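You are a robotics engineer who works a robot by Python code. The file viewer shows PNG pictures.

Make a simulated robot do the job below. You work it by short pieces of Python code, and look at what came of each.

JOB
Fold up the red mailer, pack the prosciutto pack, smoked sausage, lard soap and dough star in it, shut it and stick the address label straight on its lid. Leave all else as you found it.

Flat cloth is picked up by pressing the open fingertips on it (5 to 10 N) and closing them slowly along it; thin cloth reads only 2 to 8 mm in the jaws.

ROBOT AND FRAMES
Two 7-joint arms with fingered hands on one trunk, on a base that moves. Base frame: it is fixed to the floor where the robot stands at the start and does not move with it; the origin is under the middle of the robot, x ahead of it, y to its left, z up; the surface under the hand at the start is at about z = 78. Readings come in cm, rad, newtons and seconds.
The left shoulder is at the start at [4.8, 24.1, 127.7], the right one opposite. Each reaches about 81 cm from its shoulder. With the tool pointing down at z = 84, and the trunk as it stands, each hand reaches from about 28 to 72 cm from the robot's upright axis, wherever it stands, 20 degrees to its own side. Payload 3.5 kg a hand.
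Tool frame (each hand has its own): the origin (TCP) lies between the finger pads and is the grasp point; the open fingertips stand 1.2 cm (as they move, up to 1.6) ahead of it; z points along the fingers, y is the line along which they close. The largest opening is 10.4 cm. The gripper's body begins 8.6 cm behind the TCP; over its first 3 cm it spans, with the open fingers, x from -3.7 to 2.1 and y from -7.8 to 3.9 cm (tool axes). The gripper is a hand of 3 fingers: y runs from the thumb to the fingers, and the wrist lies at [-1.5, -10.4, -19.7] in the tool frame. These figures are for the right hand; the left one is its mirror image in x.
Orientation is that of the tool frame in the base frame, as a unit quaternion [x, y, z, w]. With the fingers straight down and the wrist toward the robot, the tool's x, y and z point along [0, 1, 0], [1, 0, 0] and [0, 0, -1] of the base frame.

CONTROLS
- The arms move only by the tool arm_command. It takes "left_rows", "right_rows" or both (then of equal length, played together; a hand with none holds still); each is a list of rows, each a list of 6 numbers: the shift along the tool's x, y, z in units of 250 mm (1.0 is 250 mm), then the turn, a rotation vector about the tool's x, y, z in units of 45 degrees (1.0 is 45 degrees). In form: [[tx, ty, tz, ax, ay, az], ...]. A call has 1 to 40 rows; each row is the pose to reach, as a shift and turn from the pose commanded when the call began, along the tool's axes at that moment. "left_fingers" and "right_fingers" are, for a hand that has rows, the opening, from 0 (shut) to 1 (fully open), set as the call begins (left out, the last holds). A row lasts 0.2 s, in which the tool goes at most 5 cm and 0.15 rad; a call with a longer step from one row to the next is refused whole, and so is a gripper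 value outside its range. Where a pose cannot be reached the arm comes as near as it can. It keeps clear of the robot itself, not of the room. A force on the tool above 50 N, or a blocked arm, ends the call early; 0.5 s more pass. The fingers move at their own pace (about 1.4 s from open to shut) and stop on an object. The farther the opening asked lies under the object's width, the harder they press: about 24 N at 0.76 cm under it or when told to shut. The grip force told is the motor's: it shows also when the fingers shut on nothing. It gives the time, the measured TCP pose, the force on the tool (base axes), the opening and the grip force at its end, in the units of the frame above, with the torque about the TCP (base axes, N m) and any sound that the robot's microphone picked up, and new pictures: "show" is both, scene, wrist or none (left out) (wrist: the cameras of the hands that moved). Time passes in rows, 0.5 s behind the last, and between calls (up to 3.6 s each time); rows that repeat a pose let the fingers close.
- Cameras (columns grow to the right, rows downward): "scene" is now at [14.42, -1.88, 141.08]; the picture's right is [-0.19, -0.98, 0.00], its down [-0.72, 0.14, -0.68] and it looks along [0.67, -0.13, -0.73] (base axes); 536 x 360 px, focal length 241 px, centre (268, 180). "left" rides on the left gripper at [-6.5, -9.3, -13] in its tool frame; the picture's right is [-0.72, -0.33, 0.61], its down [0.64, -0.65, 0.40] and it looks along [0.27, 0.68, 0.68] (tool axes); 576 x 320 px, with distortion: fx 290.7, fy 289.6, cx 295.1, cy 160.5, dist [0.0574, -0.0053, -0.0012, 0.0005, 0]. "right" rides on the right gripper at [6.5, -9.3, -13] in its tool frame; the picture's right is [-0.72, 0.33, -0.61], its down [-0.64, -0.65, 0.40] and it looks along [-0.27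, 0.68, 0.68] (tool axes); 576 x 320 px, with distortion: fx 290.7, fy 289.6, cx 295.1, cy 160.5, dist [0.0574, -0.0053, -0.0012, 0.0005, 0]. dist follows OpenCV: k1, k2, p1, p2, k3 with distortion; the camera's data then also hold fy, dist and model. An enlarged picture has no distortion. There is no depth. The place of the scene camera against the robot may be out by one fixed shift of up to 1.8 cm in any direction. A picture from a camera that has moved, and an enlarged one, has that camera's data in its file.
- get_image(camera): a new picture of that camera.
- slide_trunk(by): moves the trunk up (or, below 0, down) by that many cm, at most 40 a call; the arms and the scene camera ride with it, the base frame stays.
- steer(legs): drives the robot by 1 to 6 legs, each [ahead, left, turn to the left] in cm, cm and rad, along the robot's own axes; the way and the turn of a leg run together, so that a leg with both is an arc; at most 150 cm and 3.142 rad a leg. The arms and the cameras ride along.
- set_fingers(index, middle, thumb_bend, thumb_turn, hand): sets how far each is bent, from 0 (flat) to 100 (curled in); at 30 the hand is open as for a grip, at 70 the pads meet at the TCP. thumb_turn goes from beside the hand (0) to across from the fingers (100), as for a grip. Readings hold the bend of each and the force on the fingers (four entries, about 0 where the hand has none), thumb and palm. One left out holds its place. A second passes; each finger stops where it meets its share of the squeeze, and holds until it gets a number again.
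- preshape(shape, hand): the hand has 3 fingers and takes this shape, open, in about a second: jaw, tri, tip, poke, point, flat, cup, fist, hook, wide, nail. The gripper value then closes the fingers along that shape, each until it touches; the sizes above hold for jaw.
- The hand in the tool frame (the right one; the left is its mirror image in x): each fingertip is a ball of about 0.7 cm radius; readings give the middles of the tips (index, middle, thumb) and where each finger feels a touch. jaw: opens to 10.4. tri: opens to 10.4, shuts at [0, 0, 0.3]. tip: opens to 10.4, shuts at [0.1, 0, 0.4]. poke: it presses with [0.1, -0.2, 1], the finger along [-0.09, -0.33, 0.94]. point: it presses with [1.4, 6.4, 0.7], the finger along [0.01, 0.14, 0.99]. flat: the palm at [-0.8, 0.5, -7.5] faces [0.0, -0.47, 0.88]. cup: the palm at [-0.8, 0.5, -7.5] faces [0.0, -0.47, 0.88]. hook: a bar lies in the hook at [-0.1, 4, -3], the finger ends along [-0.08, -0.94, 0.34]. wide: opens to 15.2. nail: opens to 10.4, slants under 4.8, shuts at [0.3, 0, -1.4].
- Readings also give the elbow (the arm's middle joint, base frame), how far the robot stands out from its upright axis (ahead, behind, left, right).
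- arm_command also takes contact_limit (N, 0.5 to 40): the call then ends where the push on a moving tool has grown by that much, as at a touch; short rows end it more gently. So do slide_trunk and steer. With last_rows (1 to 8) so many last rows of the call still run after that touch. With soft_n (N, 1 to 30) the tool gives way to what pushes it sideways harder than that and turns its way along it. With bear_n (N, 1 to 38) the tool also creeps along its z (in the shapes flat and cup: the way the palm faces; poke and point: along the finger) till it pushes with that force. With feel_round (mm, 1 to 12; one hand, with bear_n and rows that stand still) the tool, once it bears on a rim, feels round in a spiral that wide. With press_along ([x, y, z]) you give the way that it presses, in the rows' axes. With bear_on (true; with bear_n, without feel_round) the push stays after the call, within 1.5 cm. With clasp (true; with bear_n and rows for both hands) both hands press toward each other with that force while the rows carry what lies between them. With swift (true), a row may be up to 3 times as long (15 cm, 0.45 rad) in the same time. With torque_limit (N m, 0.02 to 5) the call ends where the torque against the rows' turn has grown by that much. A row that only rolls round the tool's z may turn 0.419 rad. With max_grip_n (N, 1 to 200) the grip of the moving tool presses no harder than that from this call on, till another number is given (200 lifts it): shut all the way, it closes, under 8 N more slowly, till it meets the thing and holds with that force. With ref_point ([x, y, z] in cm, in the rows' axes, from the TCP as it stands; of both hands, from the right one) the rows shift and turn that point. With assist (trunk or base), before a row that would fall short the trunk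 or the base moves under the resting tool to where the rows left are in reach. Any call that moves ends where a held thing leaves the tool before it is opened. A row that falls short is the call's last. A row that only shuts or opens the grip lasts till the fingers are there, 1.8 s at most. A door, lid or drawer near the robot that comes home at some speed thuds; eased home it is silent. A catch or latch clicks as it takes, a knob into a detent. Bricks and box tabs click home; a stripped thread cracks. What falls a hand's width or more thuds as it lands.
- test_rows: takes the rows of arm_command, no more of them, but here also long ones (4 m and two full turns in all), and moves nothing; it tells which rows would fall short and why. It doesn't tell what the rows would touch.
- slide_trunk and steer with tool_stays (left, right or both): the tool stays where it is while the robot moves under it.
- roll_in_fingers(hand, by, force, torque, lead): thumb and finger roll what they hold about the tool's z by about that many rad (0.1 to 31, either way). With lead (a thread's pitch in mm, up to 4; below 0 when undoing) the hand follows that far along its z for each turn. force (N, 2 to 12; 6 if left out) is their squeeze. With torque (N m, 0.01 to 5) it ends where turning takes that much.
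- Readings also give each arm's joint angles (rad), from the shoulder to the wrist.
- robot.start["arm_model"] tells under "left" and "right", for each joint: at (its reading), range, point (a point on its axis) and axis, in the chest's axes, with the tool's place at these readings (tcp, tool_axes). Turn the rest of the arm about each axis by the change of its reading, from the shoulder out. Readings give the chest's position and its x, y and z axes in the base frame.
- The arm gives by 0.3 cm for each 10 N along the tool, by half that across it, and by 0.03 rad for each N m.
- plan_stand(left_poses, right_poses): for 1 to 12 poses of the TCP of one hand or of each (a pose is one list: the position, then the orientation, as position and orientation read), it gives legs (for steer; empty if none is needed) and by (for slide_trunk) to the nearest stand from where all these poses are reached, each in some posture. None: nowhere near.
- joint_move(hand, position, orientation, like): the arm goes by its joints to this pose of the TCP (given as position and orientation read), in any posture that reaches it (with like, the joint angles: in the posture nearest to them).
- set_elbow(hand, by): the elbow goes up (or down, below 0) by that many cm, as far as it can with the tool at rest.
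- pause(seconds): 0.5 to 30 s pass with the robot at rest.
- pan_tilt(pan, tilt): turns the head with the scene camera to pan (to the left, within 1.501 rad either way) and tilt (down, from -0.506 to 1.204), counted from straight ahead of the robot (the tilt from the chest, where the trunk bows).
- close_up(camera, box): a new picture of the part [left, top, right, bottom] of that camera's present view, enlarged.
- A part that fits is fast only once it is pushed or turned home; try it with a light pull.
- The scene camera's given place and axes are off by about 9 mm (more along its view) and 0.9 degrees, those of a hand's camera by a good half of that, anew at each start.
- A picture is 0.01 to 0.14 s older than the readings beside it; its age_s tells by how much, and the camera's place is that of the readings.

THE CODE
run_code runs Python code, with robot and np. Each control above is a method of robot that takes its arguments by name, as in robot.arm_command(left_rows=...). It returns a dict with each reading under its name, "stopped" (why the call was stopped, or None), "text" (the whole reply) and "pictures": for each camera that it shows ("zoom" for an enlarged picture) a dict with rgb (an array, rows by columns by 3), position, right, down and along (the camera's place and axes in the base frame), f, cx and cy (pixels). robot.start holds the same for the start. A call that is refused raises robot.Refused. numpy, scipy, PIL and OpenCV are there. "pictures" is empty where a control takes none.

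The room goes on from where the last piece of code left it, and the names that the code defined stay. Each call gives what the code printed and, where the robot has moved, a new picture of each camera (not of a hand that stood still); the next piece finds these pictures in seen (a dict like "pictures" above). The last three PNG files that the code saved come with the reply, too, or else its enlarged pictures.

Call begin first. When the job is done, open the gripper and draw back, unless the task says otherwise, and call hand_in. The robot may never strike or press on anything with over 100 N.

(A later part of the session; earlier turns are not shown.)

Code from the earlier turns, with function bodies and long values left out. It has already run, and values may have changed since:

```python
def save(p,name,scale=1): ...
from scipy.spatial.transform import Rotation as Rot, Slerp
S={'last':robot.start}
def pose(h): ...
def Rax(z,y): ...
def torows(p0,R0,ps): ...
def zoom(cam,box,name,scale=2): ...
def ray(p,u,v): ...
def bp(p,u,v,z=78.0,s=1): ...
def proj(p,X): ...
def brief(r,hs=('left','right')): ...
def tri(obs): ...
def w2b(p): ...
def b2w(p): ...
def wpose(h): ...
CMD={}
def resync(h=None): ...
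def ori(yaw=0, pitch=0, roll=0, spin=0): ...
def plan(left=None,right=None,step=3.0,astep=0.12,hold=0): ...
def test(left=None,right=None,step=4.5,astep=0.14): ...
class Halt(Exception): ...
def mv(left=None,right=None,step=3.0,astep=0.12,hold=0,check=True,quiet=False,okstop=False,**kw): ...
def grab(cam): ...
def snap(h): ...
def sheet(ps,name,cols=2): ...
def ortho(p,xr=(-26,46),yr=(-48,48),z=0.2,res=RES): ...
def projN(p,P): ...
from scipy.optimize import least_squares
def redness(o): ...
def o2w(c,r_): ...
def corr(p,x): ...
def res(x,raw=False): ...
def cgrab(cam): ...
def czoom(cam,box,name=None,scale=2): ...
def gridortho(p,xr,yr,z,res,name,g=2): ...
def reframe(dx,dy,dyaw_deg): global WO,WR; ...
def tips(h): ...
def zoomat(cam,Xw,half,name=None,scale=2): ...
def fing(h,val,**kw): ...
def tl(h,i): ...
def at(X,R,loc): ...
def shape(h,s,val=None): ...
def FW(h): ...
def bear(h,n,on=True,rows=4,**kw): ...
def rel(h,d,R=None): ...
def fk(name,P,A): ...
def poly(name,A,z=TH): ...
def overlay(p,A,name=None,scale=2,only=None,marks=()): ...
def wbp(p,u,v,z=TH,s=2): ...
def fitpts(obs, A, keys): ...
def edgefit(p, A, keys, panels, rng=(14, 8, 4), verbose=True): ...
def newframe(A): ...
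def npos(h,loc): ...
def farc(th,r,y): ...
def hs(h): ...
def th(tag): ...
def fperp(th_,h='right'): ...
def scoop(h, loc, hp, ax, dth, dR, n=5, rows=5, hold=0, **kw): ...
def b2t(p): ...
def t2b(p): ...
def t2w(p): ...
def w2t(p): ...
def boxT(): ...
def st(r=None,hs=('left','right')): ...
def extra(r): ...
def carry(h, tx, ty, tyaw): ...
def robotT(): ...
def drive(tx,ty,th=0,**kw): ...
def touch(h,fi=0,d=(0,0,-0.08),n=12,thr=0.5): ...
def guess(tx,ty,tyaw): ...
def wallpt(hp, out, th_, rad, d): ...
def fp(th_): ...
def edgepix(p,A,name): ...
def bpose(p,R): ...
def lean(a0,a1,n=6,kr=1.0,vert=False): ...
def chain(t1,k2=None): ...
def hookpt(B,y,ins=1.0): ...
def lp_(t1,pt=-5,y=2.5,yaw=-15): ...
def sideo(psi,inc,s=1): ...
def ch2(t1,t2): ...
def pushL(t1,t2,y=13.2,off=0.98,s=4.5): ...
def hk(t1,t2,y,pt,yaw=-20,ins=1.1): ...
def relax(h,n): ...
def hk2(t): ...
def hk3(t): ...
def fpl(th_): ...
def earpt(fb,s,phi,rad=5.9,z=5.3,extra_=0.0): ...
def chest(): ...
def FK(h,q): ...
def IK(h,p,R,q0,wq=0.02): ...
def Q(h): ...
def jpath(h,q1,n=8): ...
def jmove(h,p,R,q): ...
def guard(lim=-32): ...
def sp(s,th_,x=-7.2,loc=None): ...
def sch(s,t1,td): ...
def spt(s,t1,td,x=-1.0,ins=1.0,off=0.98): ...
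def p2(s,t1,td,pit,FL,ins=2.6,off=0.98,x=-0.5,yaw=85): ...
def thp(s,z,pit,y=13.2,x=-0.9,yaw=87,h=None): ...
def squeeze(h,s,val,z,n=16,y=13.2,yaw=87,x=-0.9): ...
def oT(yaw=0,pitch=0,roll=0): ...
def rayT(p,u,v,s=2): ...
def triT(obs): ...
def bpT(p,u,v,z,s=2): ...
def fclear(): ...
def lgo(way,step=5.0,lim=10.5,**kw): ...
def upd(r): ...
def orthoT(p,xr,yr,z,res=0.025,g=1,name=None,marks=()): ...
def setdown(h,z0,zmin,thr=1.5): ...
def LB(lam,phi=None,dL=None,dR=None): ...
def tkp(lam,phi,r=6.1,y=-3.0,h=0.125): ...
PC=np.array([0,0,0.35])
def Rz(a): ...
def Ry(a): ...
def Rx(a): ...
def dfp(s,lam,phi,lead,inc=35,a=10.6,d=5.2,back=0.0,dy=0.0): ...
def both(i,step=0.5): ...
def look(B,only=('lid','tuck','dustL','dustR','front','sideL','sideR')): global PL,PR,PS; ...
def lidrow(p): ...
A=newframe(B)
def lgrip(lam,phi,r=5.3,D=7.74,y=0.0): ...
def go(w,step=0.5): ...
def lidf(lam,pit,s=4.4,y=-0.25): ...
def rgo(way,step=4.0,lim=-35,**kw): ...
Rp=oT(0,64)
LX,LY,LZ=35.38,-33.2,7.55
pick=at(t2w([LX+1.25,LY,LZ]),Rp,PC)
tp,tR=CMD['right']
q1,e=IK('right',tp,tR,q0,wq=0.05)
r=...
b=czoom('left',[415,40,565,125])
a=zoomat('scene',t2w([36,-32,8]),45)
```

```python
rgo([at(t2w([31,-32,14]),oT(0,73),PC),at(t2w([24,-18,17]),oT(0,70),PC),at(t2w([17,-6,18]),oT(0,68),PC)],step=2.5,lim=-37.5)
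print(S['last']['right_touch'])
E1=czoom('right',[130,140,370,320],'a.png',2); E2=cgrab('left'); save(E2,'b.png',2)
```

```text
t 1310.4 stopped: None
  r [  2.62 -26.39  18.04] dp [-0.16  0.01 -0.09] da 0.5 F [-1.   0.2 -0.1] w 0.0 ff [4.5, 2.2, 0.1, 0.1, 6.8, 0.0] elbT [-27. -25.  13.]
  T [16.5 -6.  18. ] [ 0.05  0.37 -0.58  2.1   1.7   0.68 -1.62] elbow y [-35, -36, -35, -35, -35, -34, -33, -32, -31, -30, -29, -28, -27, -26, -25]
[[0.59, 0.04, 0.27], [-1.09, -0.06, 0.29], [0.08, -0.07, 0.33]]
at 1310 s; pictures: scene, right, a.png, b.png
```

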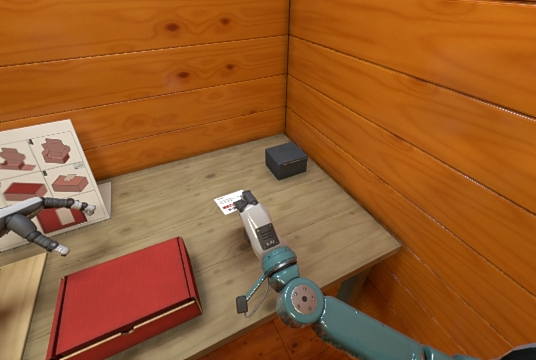

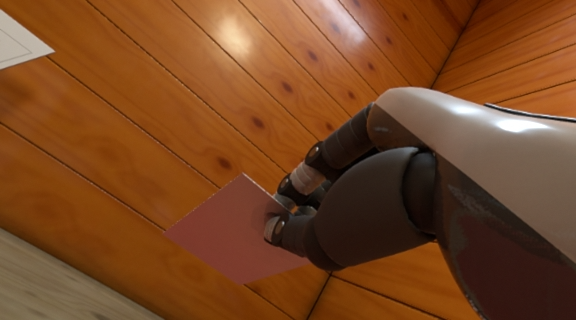

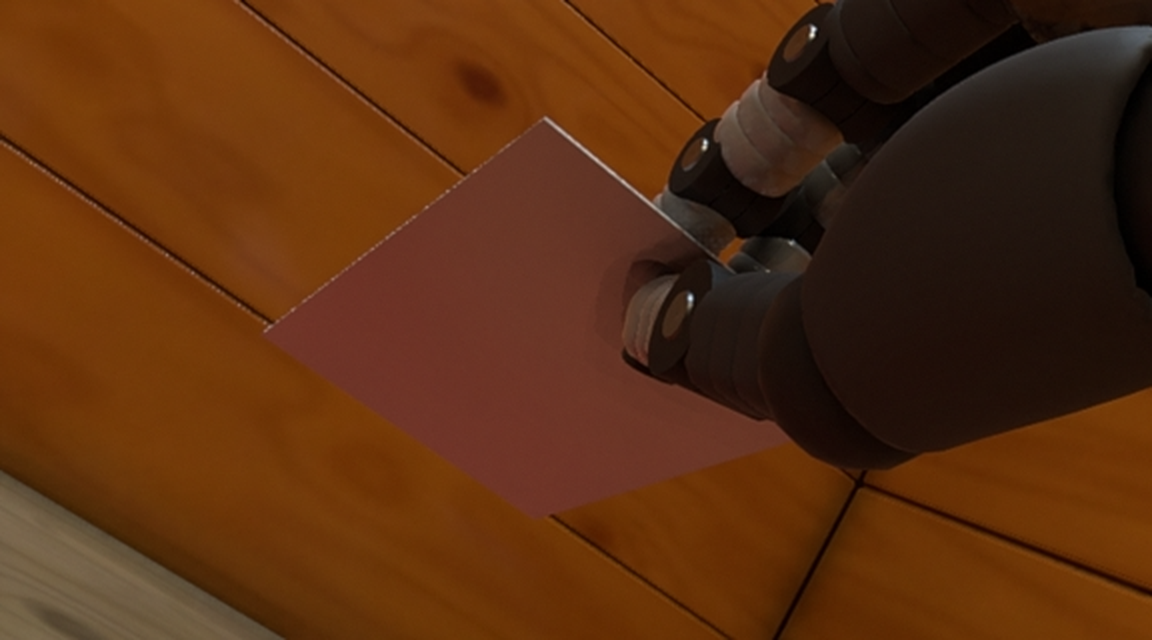

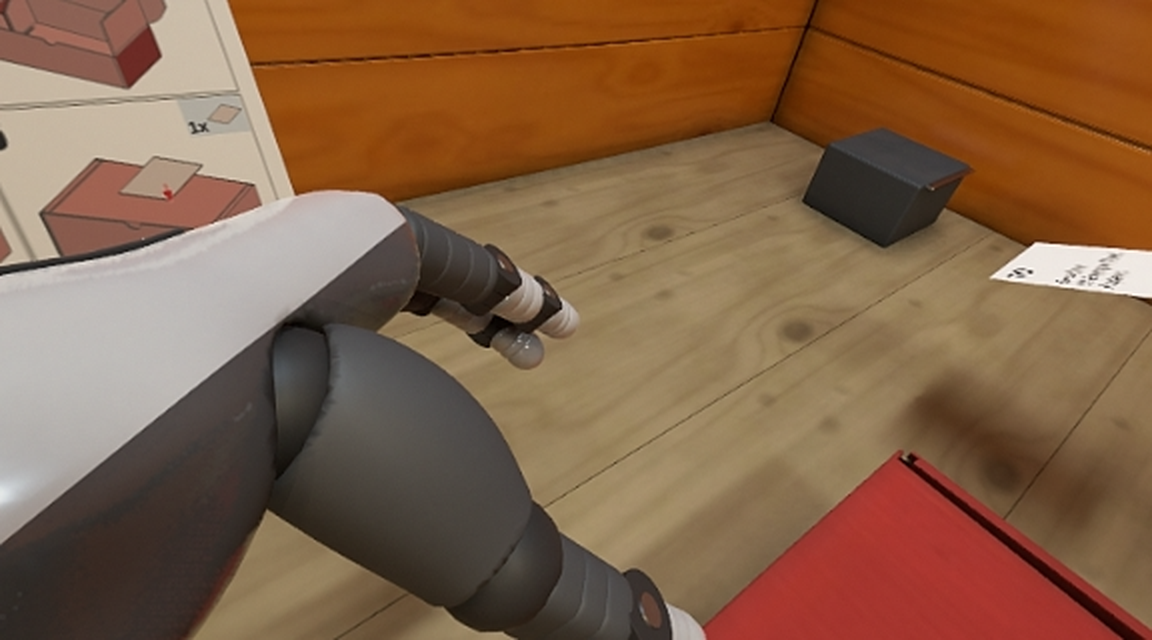

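```python
LW,LLn=7.6,11.35
LCN=np.array([[LW/2,0,0],[LW/2,0,LLn],[-LW/2,0,LLn],[-LW/2,0,0]])  # near-left, far-left, far-right, near-right in tool-like axes
def labT(x): return x[:3]+Rot.from_rotvec(x[3:]).apply(LCN)
pw,Rw=wpose('right')
def res(x):
    C=pw+Rw.apply(labT(x)); uv=projN(E1,w2b(C))[0]*2; u2=projN(E2,w2b(C))[0]*2
    def dl(a,b,q): d=(b-a)/np.linalg.norm(b-a); return d[0]*(q[1]-a[1])-d[1]*(q[0]-a[0])
    n=Rot.from_rotvec(x[3:]).apply([0,1,0])
    return np.r_[uv[0]-[546,117],uv[1]-[263,331],uv[2]-[538,517],dl(uv[2],uv[3],(786,441)),dl(uv[0],uv[3],(730,270)),0.5*(u2[1]-[990,277]),0.5*(u2[2]-[1035,242]),50*n@(np.array([0,0,0.3])-x[:3])]
s=least_squares(res,np.array([0,0,-1,0,0,0.])); XL=s.x; print(XL[:3].round(2),np.degrees(XL[3:]).round(1),res(XL).round(1)); print(labT(XL).round(2))
mv(left=[rel('left',(-6,3,1))],quiet=True,left_fingers=0.0,max_grip_n=14)
drive(-42,17)
r=upd(robot.pan_tilt(pan=0.0,tilt=0.85))
PS=zoomat('scene',(0,0,6),75); save(PS,'a.png',2); print(fclear())
```

```text
[-0.07  0.12 -1.06] [ 2.5  1.6 -1. ] [-1.4  0.5 -0.8 -0.3 -0.1 -0.7 -2.5  0.4  2.6  1.4  2.5  0.3 -2.9]
[[ 3.73  0.06 -1.17]
 [ 4.04 -0.44 10.16]
 [-3.56 -0.32 10.38]
 [-3.87  0.18 -0.96]]
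t 1313.6 stopped: None
  l [-1.72 18.   17.12] dp [0. 0. 0.] da 0.0 F [-0.4  0.2 -1.7] w 0.82 ff [0.0, 0.1, 0.0, 0.0, 0.0, 0.0] elbT [-18.  60.  25.]
  r [ -5.78 -18.15  18.11] dp [0. 0. 0.] da 0.0 F [0.5 0.3 0.3] w 0.0 ff [4.5, 2.2, 0.1, 0.0, 6.7, 0.0] elbT [-35. -16.  12.]
robot (array([-42.08,  17.31]), np.float64(0.016931766347248675))
13.761872098296575
at 1315 s; pictures: scene, right, left, a.png
```

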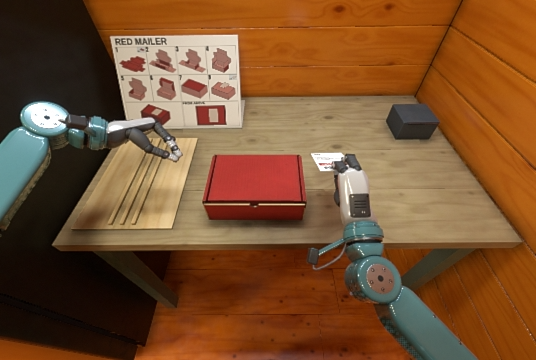

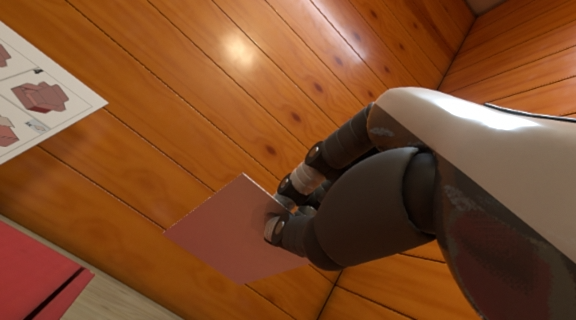

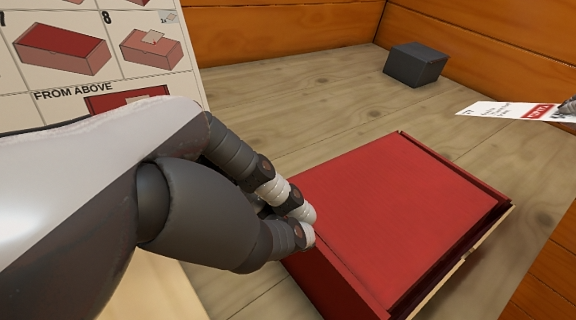

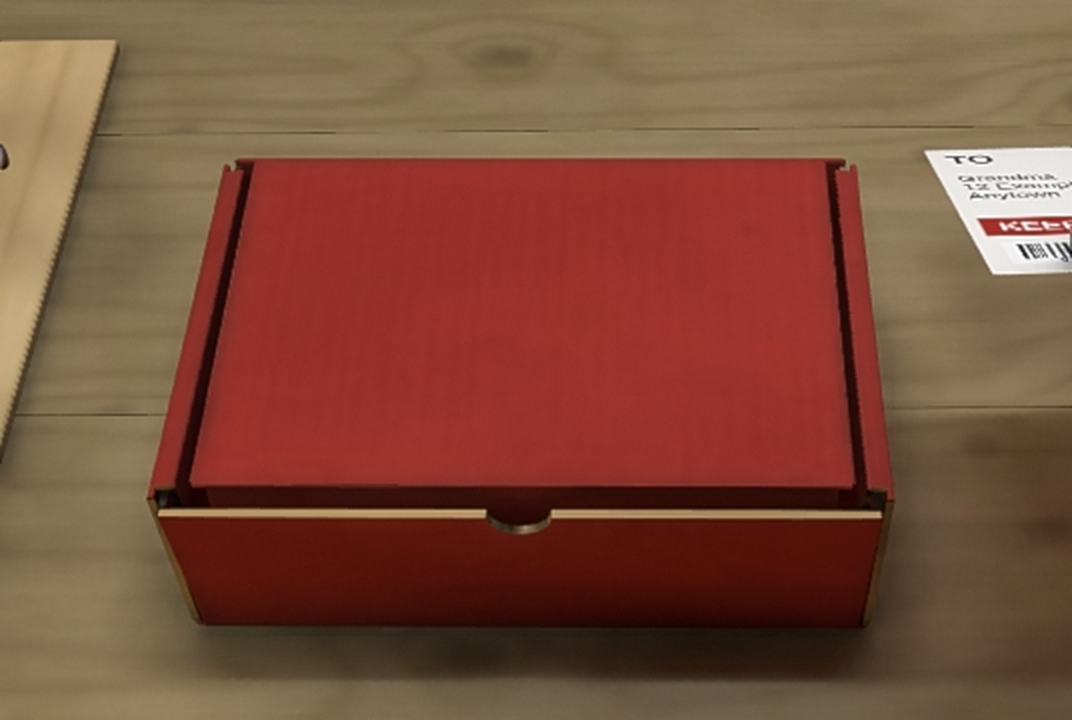

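```python
E3=czoom('left',[280,110,560,320],'a.png',2)
def bpW(p,u,v,z): return t2w(bpT(p,u,v,z))
for k,(u,v,z) in {'BL':(253,159,8.5),'BR':(827,159,8.5),'FR':(854,485,8.2),'FL':(192,485,8.2),'baseFL':(198,625,0.1),'baseFR':(866,627,0.1)}.items(): print(k,bpW(PS,u,v,z).round(2))
```

```text
BL [ 7.93 11.65  8.5 ]
BR [  8.52 -11.     8.5 ]
FR [ -6.98 -11.31   8.2 ]
FL [-7.65 11.02  8.2 ]
baseFL [-8.27 12.31  0.1 ]
baseFR [ -7.57 -12.47   0.1 ]
at 1315 s; pictures: a.png
```

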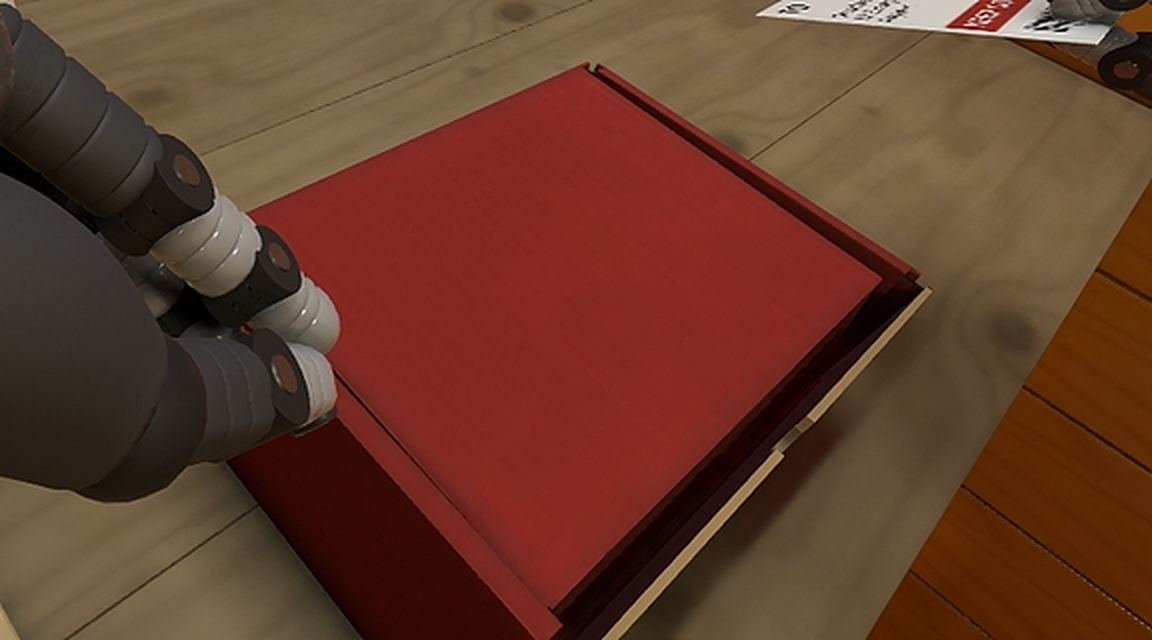

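```python
for k,o in {'FR':[(PS,854,485),(E3,882,279)],'FL':[(PS,192,485),(E3,553,610)],'BR':[(PS,827,159),(E3,581,68)]}.items():
    X,e=triT(o); print(k,t2w(X).round(2),round(e,2))
A['pose']=(0.02,0.12,1.6); A.update(LB(91,85,90,90)); A=newframe(A); resync()
for k,(u,v,z) in {'BL':(253,159,8.5),'BR':(827,159,8.5),'FR':(854,485,8.2),'FL':(192,485,8.2)}.items(): print(k,bpW(PS,u,v,z).round(2))
for k,(u,v,z) in {'BR':(581,68,8.5),'FR':(882,279,8.2),'FL':(553,610,8.2)}.items(): print('L',k,bpW(E3,u,v,z).round(2))
RL=Rot.from_rotvec(XL[3:]); FAR=(labT(XL)[1]+labT(XL)[2])/2
def labpose(far,tilt,yaw=0):
    R=ori(yaw,90-tilt)*RL.inv(); return at(far,R,FAR)
for tilt in (30,24,20):
    w=labpose((6.1,-2,8.5),tilt); print(tilt,w[0].round(2),[(w[0]+w[1].apply(q)).round(1).tolist() for q in ([0,-0.8,0.3],[0,-2.9,-1.9],[0,-4,-6],[0,-7.8,-8.6],[6.5,-9.3,-13])])
```

```text
FR [ -6.98 -11.29   8.02] 0.11
FL [-7.59 11.08  8.05] 0.03
BR [  8.46 -10.99   8.38] 0.13
BL [ 8.22 11.31  8.5 ]
BR [  8.19 -11.35   8.5 ]
FR [ -7.32 -11.23   8.2 ]
FL [-7.37 11.11  8.2 ]
L BR [  7.88 -10.96   8.5 ]
L FR [ -7.41 -10.78   8.2 ]
L FL [-7.33 11.29  8.2 ]
30 [-2.84 -1.96 13.58] [[-2.9, -2.0, 12.7], [-5.9, -1.9, 11.9], [-10.0, -1.7, 12.8], [-14.1, -1.6, 10.6], [-18.4, 5.1, 11.3]]
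24 [-3.32 -1.96 12.62] [[-3.3, -2.0, 11.8], [-6.1, -1.9, 10.6], [-10.4, -1.7, 11.1], [-14.2, -1.6, 8.5], [-18.6, 5.1, 8.8]]
20 [-3.59 -1.96 11.95] [[-3.5, -2.0, 11.1], [-6.3, -1.9, 9.8], [-10.5, -1.7, 9.9], [-14.1, -1.6, 7.1], [-18.6, 5.1, 7.0]]
at 1315 s; pictures: none, as the robot has not moved
```

```python
FARW=np.array([6.05,-2.0,8.4])
w=labpose(FARW+[0,0,0.7],22)
rgo([(w[0]+[-1,-6,4],w[1]),(w[0]+[0,0,2],w[1]),w],step=2.5,lim=-37.5); r=mv(right=[(None,None)],hold=2,check=False)
pw,Rw=wpose('right'); C=pw+Rw.apply(labT(XL)); print(C.round(2))
PS=zoomat('scene',(0,0,8),62); overlay(PS,A,'a.png',2,only=(),marks=C); E4=czoom('left',[290,110,576,300]); overlay(E4,A,'b.png',2,only=(),marks=C)
```

```text
t 1322.1 stopped: None
  r [-3.57 -2.18 12.68] dp [-0.06 -0.22 -0.21] da 0.2 F [-0.5  0.5  0.3] w 0.0 ff [3.8, 2.2, 0.1, 0.0, 6.1, 0.0] elbT [-28.  -4.  11.]
  T [11.5 18.5 12.7] [ 0.33 -0.02 -0.92  1.48  1.36  0.99 -1.4 ] elbow y [-14, -13, -11, -10, -8, -7, -5, -4, -4]
t 1322.7 stopped: None
  r [-3.56 -2.   12.86] dp [-0.05 -0.05 -0.03] da 0.2 F [-0.9 -0.4  0.3] w 0.0 ff [3.9, 2.1, 0.0, 0.0, 6.2, 0.0] elbT [-28.  -4.  11.]
[[-4.53  1.75 13.33]
 [ 5.98  1.78  9.05]
 [ 6.   -5.82  9.04]
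 [-4.51 -5.85 13.33]]
at 1323 s; pictures: scene, right, a.png, b.png
```

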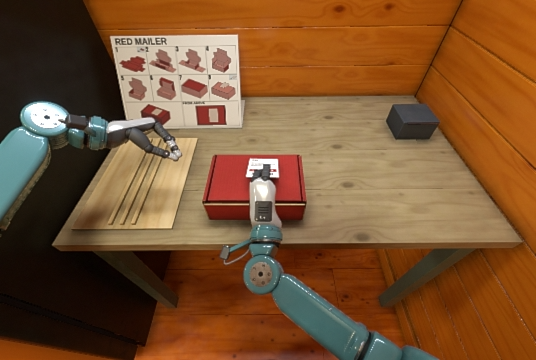

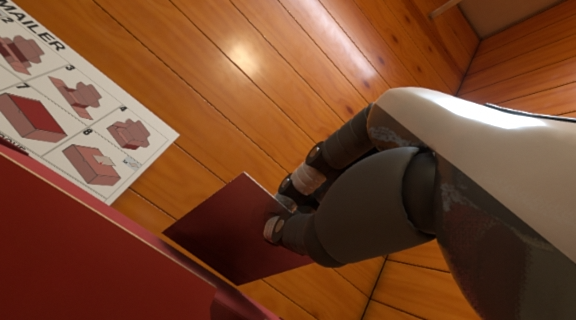

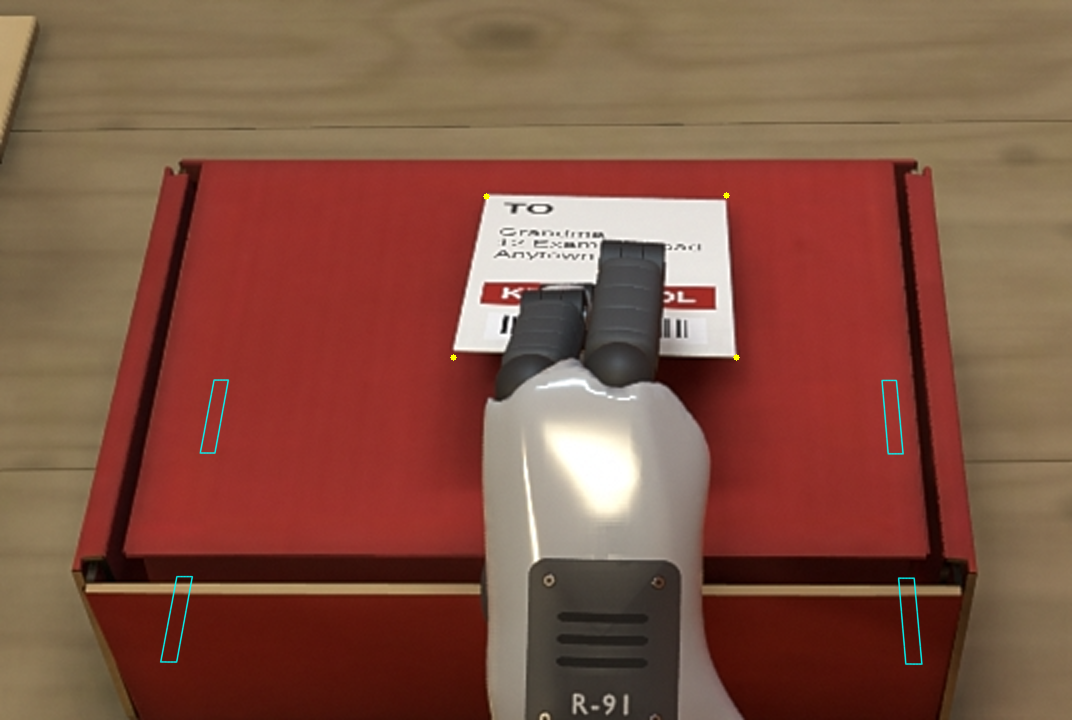

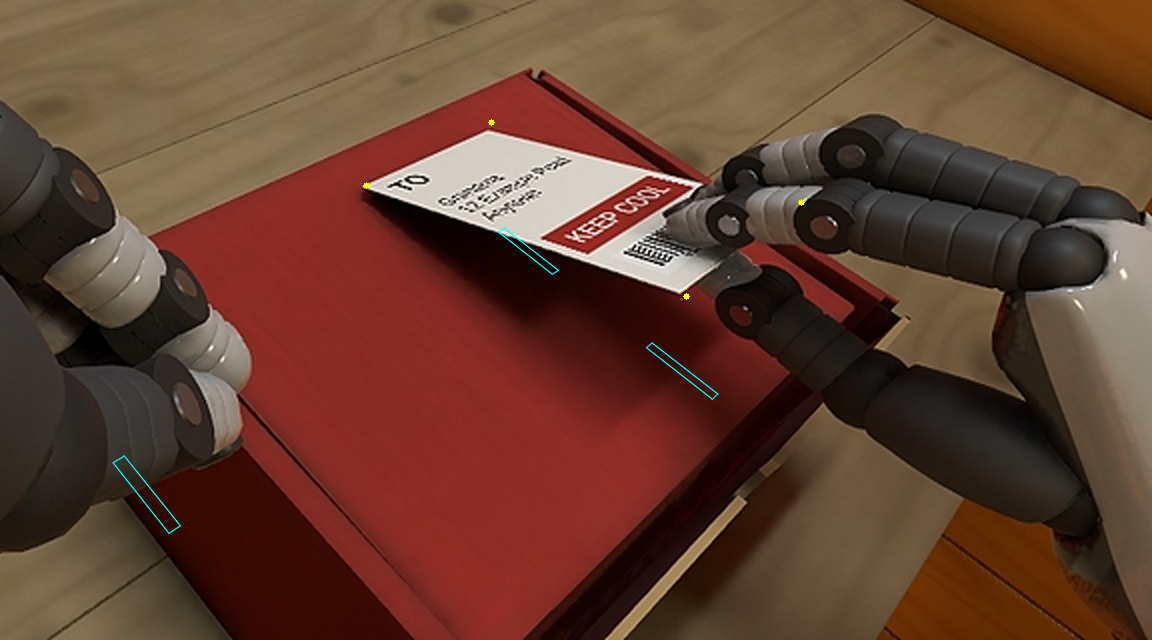

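```python
M={}
for k,o in {'FL':[(PS,486,194),(E4,363,186)],'FR':[(PS,728,200),(E4,488,131)],'NL':[(PS,454,350),(E4,681,291)],'lidBR':[(PS,897,160),(E4,524,72)],'lidFR':[(PS,926,556),(E4,854,305)]}.items():
    X,e=triT(o); M[k]=t2w(X); print(k,M[k].round(2),round(e,2))
d=M['FL']-M['FR']; e_=M['FL']-M['NL']; print('far edge yaw',np.degrees(np.arctan2(-d[0],d[1])).round(1),'roll',np.degrees(np.arctan2(d[2],d[1])).round(1),'side yaw',np.degrees(np.arctan2(e_[1],e_[0])).round(1))
d=M['lidBR']-M['lidFR']; print('lid yaw',np.degrees(np.arctan2(d[1],d[0])).round(1))
```

```text
FL [6.1  1.81 8.98] 0.04
FR [ 6.08 -5.87  8.65] 0.09
NL [-4.33  1.75 13.39] 0.02
lidBR [  8.14 -11.4    8.45] 0.08
lidFR [ -7.3  -11.18   8.05] 0.05
far edge yaw -0.1 roll 2.4 side yaw 0.3
lid yaw -0.8
at 1323 s; pictures: none, as the robot has not moved
```

```python
c=(M['FL']+M['FR'])/2; p0,R0=CMD['right']; Rc=Rx(-2.4)
w1=(c+Rc.apply(p0-c)+[-0.05,0.03,0],Rc*R0); w2=(w1[0]+[0,0,-0.48],w1[1])
mv(right=[w1],quiet=True,hold=1); r=mv(right=[w2],step=0.15,hold=2); print(r['right_touch'])
hs('left'); TLs=np.array(S['last']['left_fingertips'])
for nm,R in [('a',Ry(10)*sideo(90,55,1)),('b',Ry(15)*sideo(90,60,1)),('c',Rz(10)*Ry(15)*sideo(90,55,1))]:
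    print(nm,(R.apply(TLs-TLs[1])).round(2).tolist(),R.apply([1.5,-10.4,-19.7]).round(0),R.apply([-6.5,-9.3,-13]).round(0))
E5=czoom('left',[330,120,560,260],'a.png',2)
```

```text
t 1324.9 stopped: None
  r [-3.6  -1.9  12.28] dp [-0.05 -0.14 -0.12] da 0.3 F [ 0.6  1.  -0.4] w 0.0 ff [3.8, 2.3, 0.0, 0.0, 6.1, 0.0] elbT [-28.  -4.  11.]
[[0.52, -0.06, 0.3], [-1.08, -0.02, 0.31], [-0.02, 0.02, 0.3]]
jaw [70.0, 72.0, 70.0, 100.0] [[-0.45, 0.3, 0.35], [0.98, 0.13, 0.24], [0.11, -0.4, 0.22]] 0.03 [0.0, 0.1, 0.0, 0.0, 0.0, 0.0]
a [[0.29, -1.23, 0.69], [0.0, 0.0, 0.0], [-0.43, -0.7, 0.6]] [-8. 13. 17.] [-7.  2. 16.]
b [[0.32, -1.29, 0.55], [0.0, 0.0, 0.0], [-0.39, -0.74, 0.57]] [-6. 11. 18.] [-5.  1. 16.]
c [[0.56, -1.15, 0.66], [0.0, 0.0, 0.0], [-0.25, -0.76, 0.64]] [-8. 11. 17.] [-6.  1. 16.]
at 1325 s; pictures: scene, right, a.png
```

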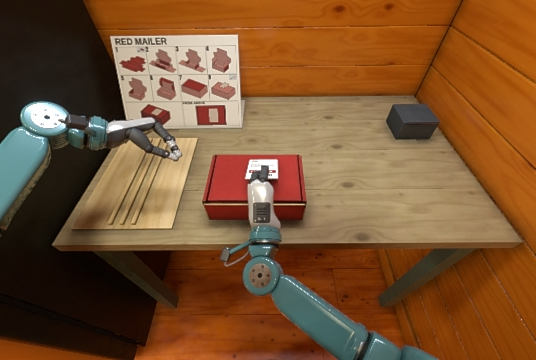

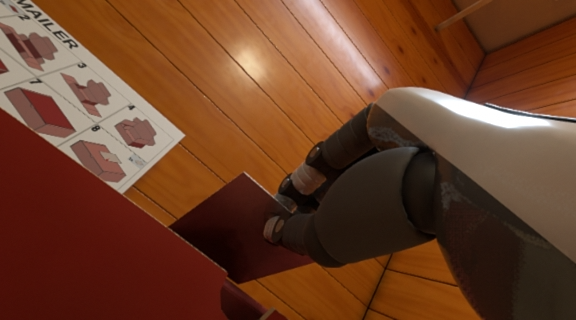

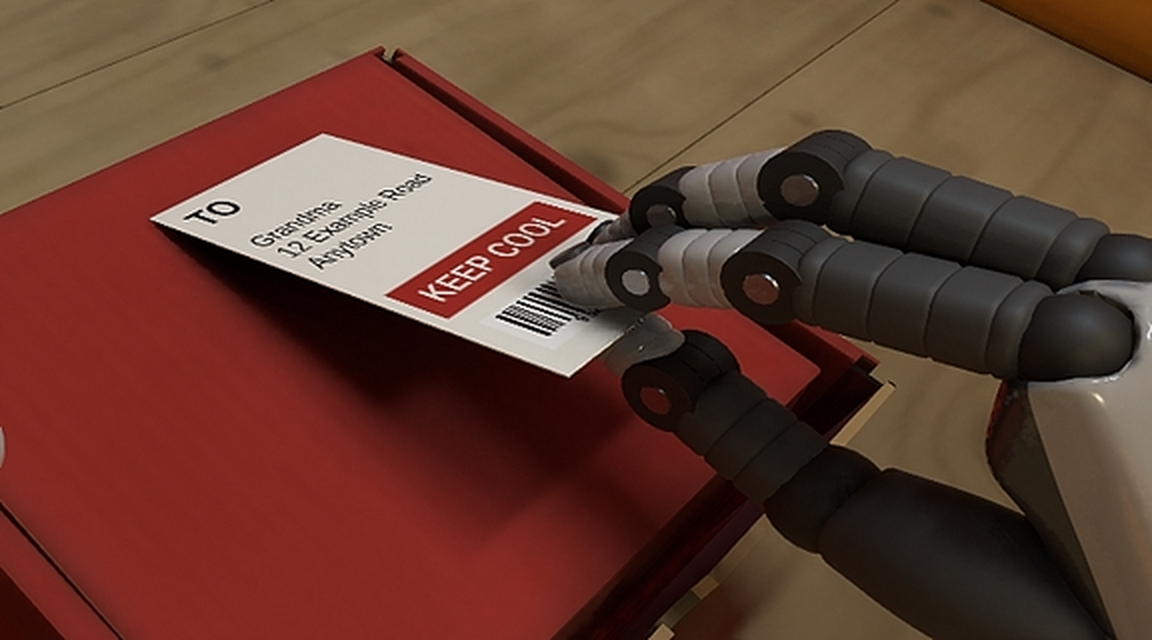

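```python
c2=np.array([6.04,-2.0,8.36]); p0,R0=CMD['right']; Rc=Ry(-4)
w3=(c2+Rc.apply(p0-c2)+[0,0,0.05],Rc*R0); r=mv(right=[w3],step=0.2,hold=1); print(r['right_finger forces'],tips('right').round(2))
Ra=Ry(10)*sideo(90,55,1); ML=TLs[1]
lgo([at((5.5,8,14),Ra,ML),at((5.5,-1.6,11.5),Ra,ML),at((5.5,-1.6,9.9),Ra,ML)],step=3,lim=9.5)
PS=zoomat('scene',(0,0,8),62); save(PS,'a.png',2); print(tips('left').round(2))
```

```text
t 1326.0 stopped: None
  r [-3.83 -1.72 11.74] dp [-0.02  0.04 -0.03] da 0.3 F [-0.1  0.6  0.5] w 0.0 ff [3.9, 2.2, 0.0, 0.1, 5.9, 0.1] elbT [-27.  -4.  12.]
[3.9, 2.2, 0.0, 0.1, 5.9, 0.1] [[-3.35 -1.2  12.05]
 [-3.32 -2.76 12.2 ]
 [-3.72 -1.78 11.04]]
t 1333.0 stopped: None
  l [ 5.29 -2.31 10.93] dp [-0.22 -0.04  0.26] da 0.2 F [ 0.2 -1.4 -0.3] w 0.03 ff [0.0, 0.0, 0.1, 0.0, 0.0, 0.1] elbT [-10.  46.  25.]
  T [20.3 18.2 10.9] [ 1.08  0.24 -0.89  1.2   0.9  -1.02  0.89] clear [14, 16, 17, 19, 21, 22, 24, 25, 27, 27]
[[ 5.57 -2.88 10.85]
 [ 5.28 -1.64 10.16]
 [ 4.85 -2.34 10.76]]
at 1333 s; pictures: scene, right, left, a.png
```

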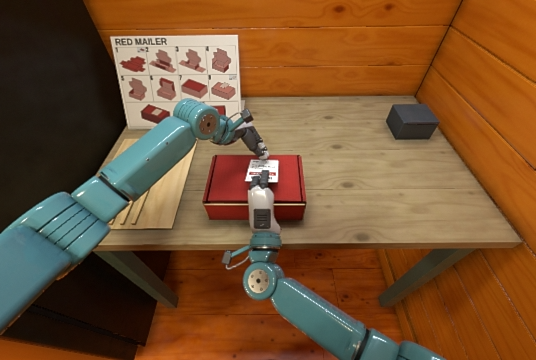

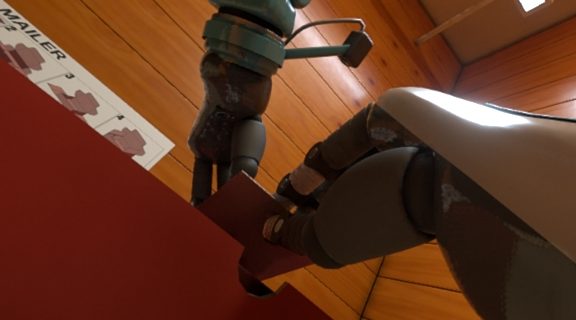

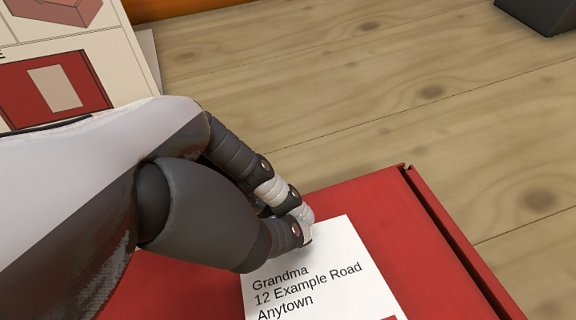

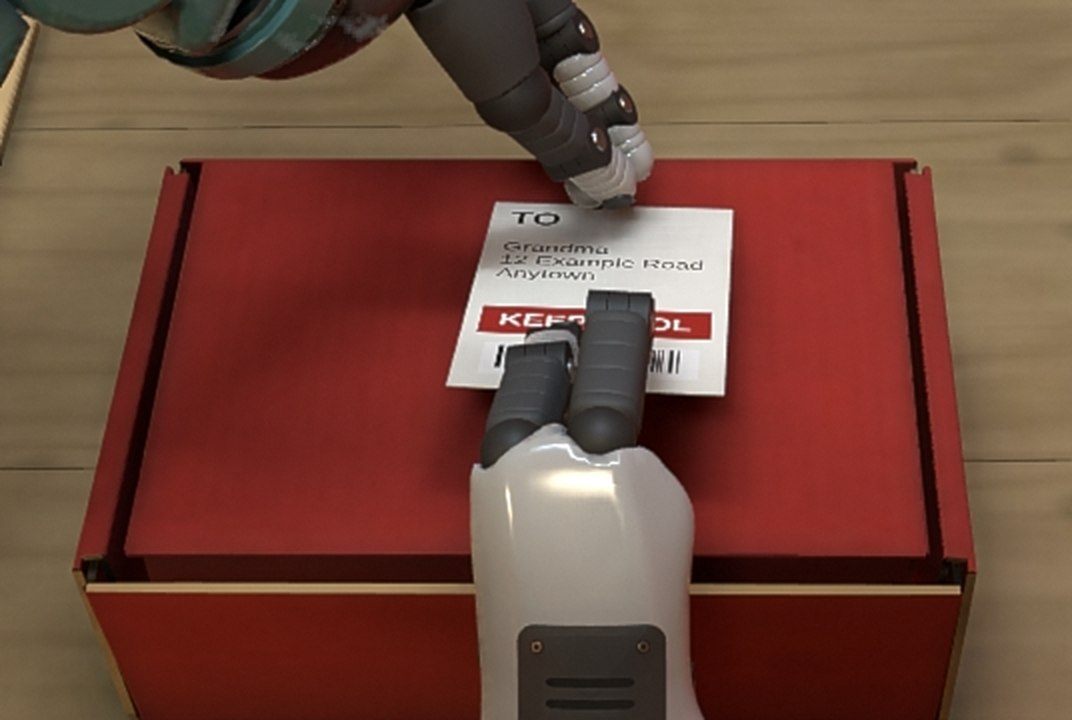

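```python
E6=czoom('left',[210,180,440,320],'a.png',2); E7=czoom('right',[160,150,350,300],'b.png',2)
```

```text
at 1333 s; pictures: a.png, b.png
```

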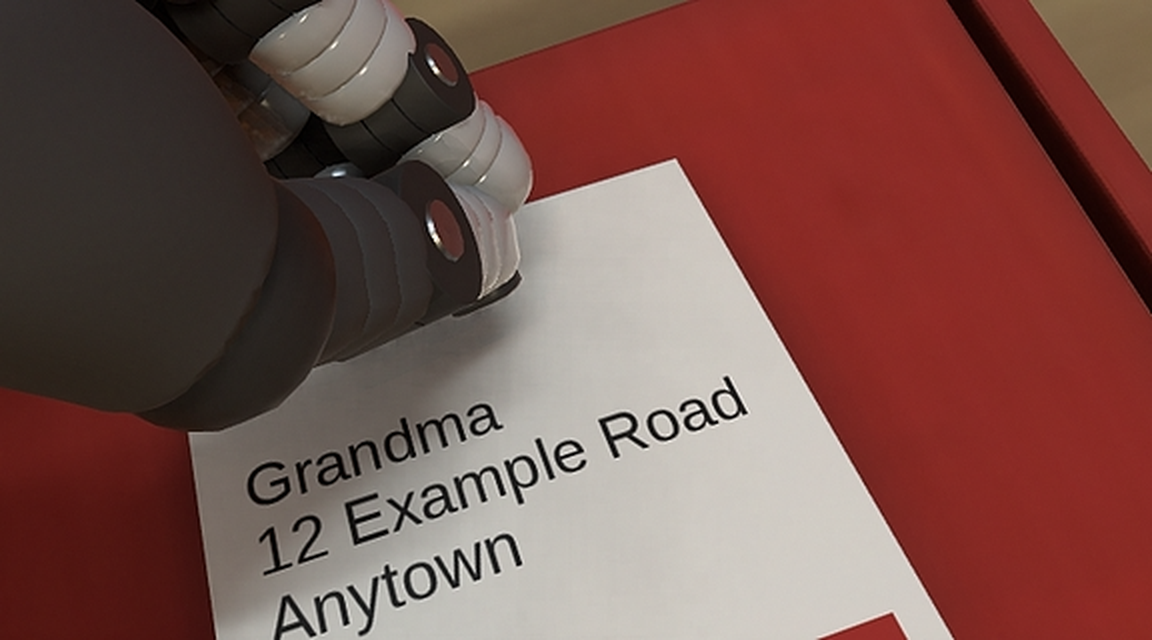

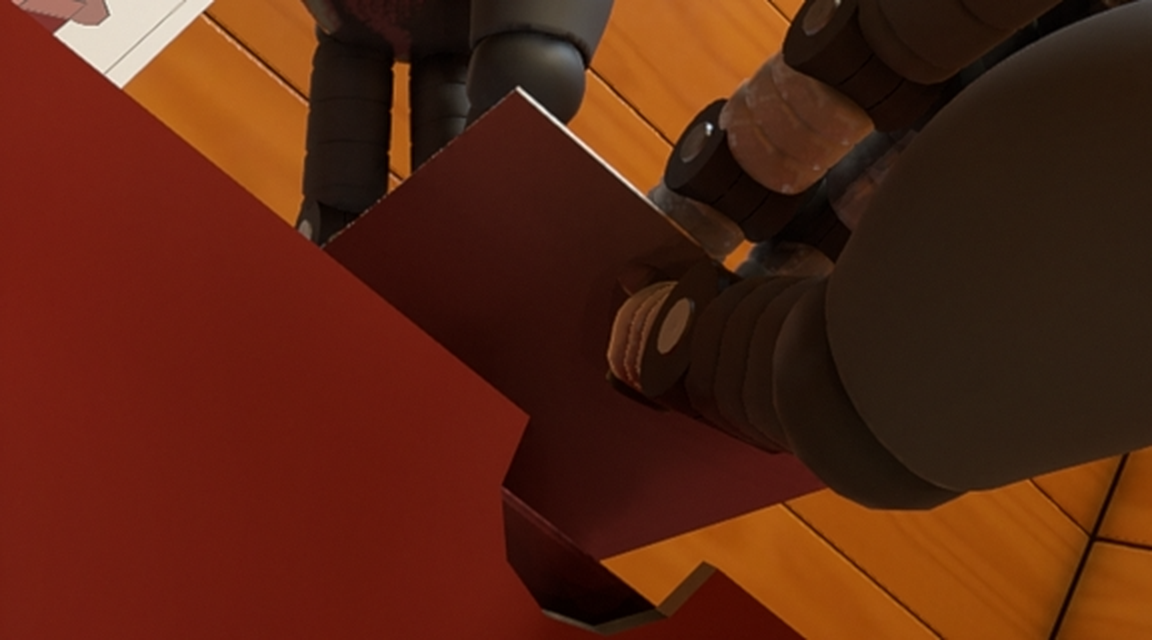

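```python
import inspect
PS=zoomat('scene',np.array([1,-1.5,9.]),45,'a.png')
E6=cgrab('left'); save(E6,'b.png',2)
E7=cgrab('right'); save(E7,'c.png',2)
print(wpose('right'),wpose('left')[0]); print(tips('right'),tips('left'))
print(LCN,RL.as_rotvec())
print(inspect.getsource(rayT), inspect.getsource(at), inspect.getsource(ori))
```

```text
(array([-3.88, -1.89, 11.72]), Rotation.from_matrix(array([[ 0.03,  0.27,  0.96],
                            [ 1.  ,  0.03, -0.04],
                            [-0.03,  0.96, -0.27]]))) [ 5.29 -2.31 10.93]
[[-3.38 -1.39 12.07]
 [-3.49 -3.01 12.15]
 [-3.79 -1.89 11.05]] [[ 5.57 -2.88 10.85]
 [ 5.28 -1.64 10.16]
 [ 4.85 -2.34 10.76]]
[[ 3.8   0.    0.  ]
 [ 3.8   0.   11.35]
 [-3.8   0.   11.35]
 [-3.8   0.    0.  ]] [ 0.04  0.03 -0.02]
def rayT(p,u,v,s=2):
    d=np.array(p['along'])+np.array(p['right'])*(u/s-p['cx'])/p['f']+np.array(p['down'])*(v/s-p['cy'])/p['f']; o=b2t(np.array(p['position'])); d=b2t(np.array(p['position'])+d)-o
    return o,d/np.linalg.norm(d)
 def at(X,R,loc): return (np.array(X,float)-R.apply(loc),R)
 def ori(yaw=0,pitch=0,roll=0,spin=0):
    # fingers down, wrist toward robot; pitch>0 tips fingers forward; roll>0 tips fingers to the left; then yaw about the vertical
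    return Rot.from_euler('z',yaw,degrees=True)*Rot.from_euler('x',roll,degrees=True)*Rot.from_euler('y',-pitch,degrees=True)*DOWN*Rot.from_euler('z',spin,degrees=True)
at 1333 s; pictures: a.png, b.png, c.png
```

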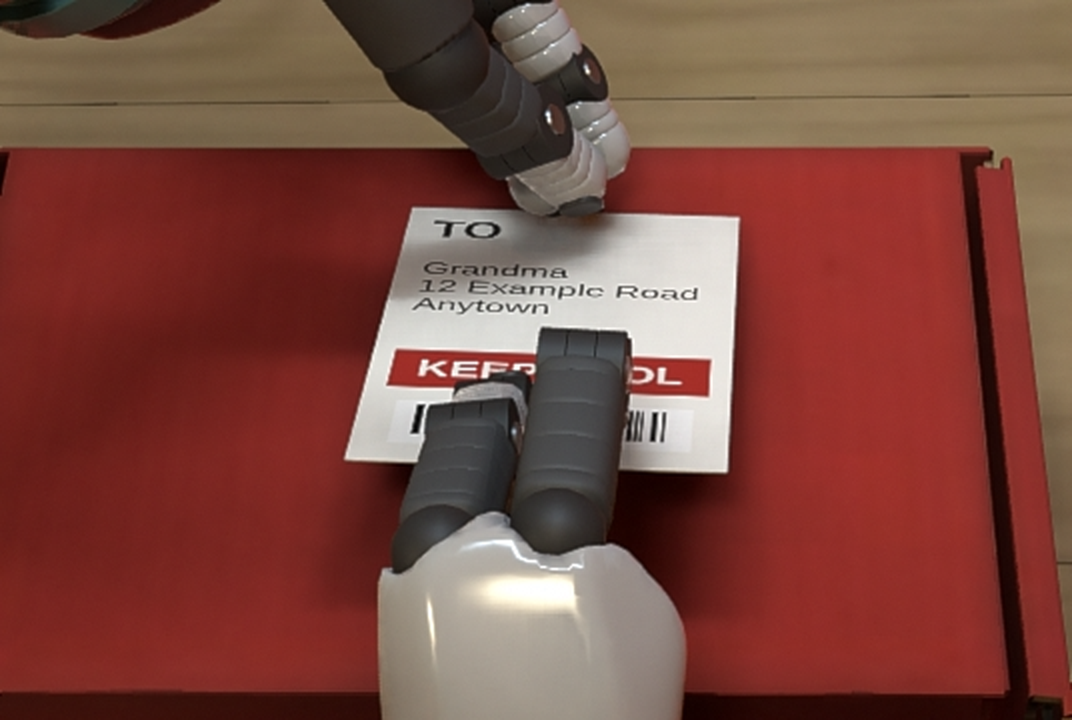

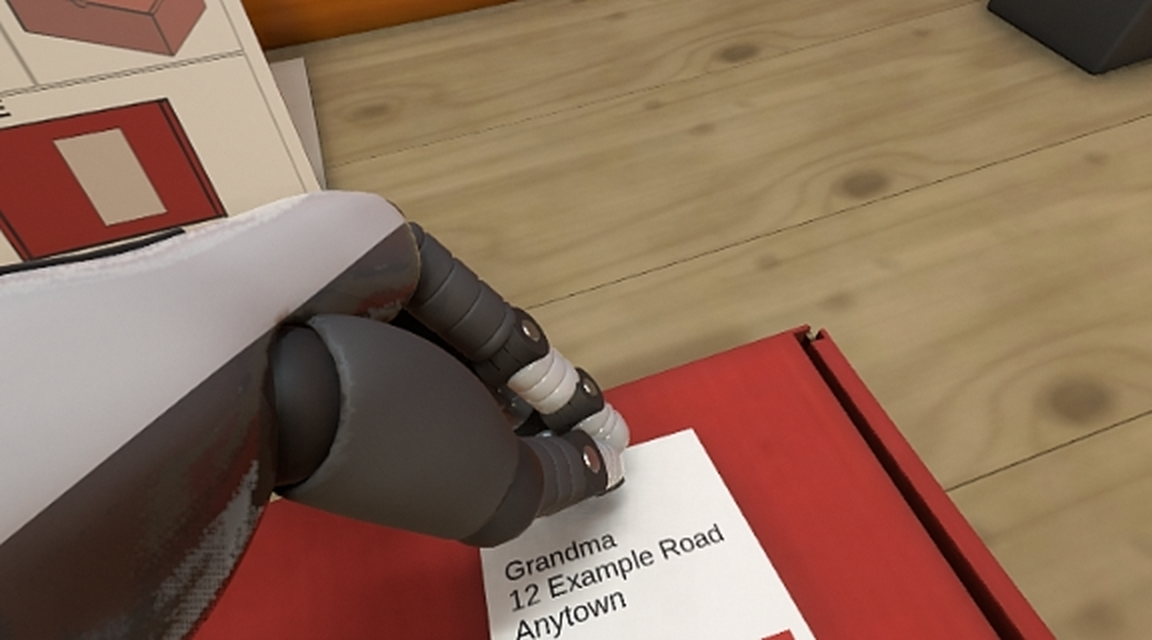

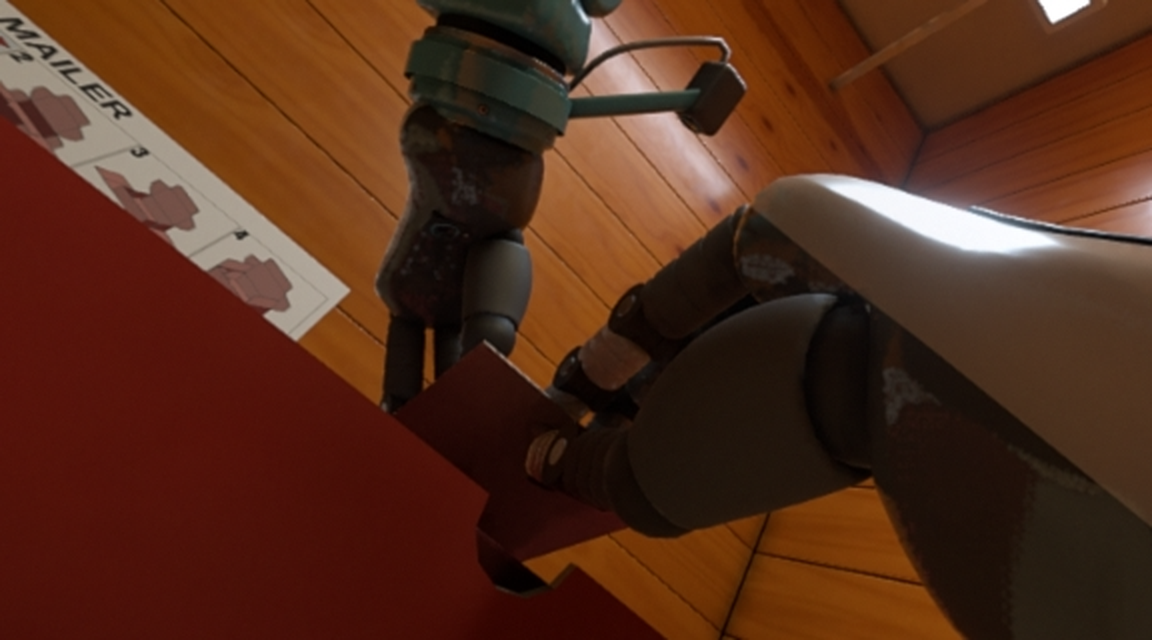

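```python
from scipy.optimize import least_squares
for nm,(u,v,z) in dict(fl=(412,207,8.36),fr=(741,216,8.36),lb_l=(8,149,8.4),lb_r=(962,148,8.4),lf_r=(1004,693,8.05),lf_m=(100,691,8.05)).items():
    print(nm,bpW(PS,u,v,z))
L0=np.array([[0,3.8,0],[0,-3.8,0],[-11.35,3.8,0],[-11.35,-3.8,0]])
def lw(x): return x[:3]+Rot.from_euler('ZYX',x[3:],degrees=True).apply(L0)
uvS=np.array([[412,207],[741,216],[345,460],[729,473]])/2
def lined(a,b,p): 
    d=(b-a)/np.linalg.norm(b-a); return d[0]*(p[1]-a[1])-d[1]*(p[0]-a[0])
def res(x):
    P=lw(x); uv=projN(PS,w2b(P))[0]
    r=list((uv-uvS).ravel()/1.0)
    r.append((min(P[0,2],P[1,2])-8.38)/0.05)
    return r
s=least_squares(res,[6,-2,8.4,0,18,0]); print(s.x,np.round(s.fun,2)); print(lw(s.x))
P=lw(s.x); print(projN(E6,w2b(P))[0]*2, projN(E7,w2b(P))[0]*2)
print(wpose('right')[0]+wpose('right')[1].apply(labT(XL)))
```

```text
fl [6.39 1.57 8.36]
fr [ 6.09 -6.09  8.36]
lb_l [ 8.31 11.31  8.4 ]
lb_r [  8.32 -11.36   8.4 ]
lf_r [ -7.25 -11.19   8.05]
lf_m [-7.24  7.19  8.05]
[ 6.18 -2.27  8.41 -2.66 18.42 -0.26] [ 0.72  0.08 -0.72  0.16  0.67  0.13 -0.67 -0.18  0.29]
[[ 6.35  1.53  8.39]
 [ 6.01 -6.06  8.43]
 [-4.41  2.03 11.98]
 [-4.75 -5.56 12.02]]
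[[ 469.02  495.85]
 [ 687.41  428.07]
 [ 537.12 1062.  ]
 [ 944.11  873.58]] [[324.64 463.35]
 [475.67 572.81]
 [471.46 337.66]
 [669.52 506.72]]
[[-4.88  1.88 11.96]
 [ 5.91  1.74  8.43]
 [ 5.92 -5.85  8.75]
 [-4.87 -5.72 12.28]]
at 1333 s; pictures: none, as the robot has not moved
```

```python
p,R=CMD['right']; c=np.array([6.18,-2.27,8.41])
go((p+[0,0,0.2],R),0.2); print(FW('right') if 'FW' in globals() else '')
p,R=CMD['right']; c2=c+[0,0,0.2]
Rn=Rz(2.4)*R; pn=c2+Rz(2.4).apply(p-c2)+[-0.1,0.3,0]
go((pn,Rn),0.2); print(FW('right'), wpose('right')[0])
PS=zoomat('scene',np.array([1,-1.5,9.]),45,'a.png')
```

```text
[0.12 0.43 0.1 ]
[ 0.51 -0.01  0.5 ] [-3.96 -1.92 11.78]
at 1334 s; pictures: scene, a.png
```

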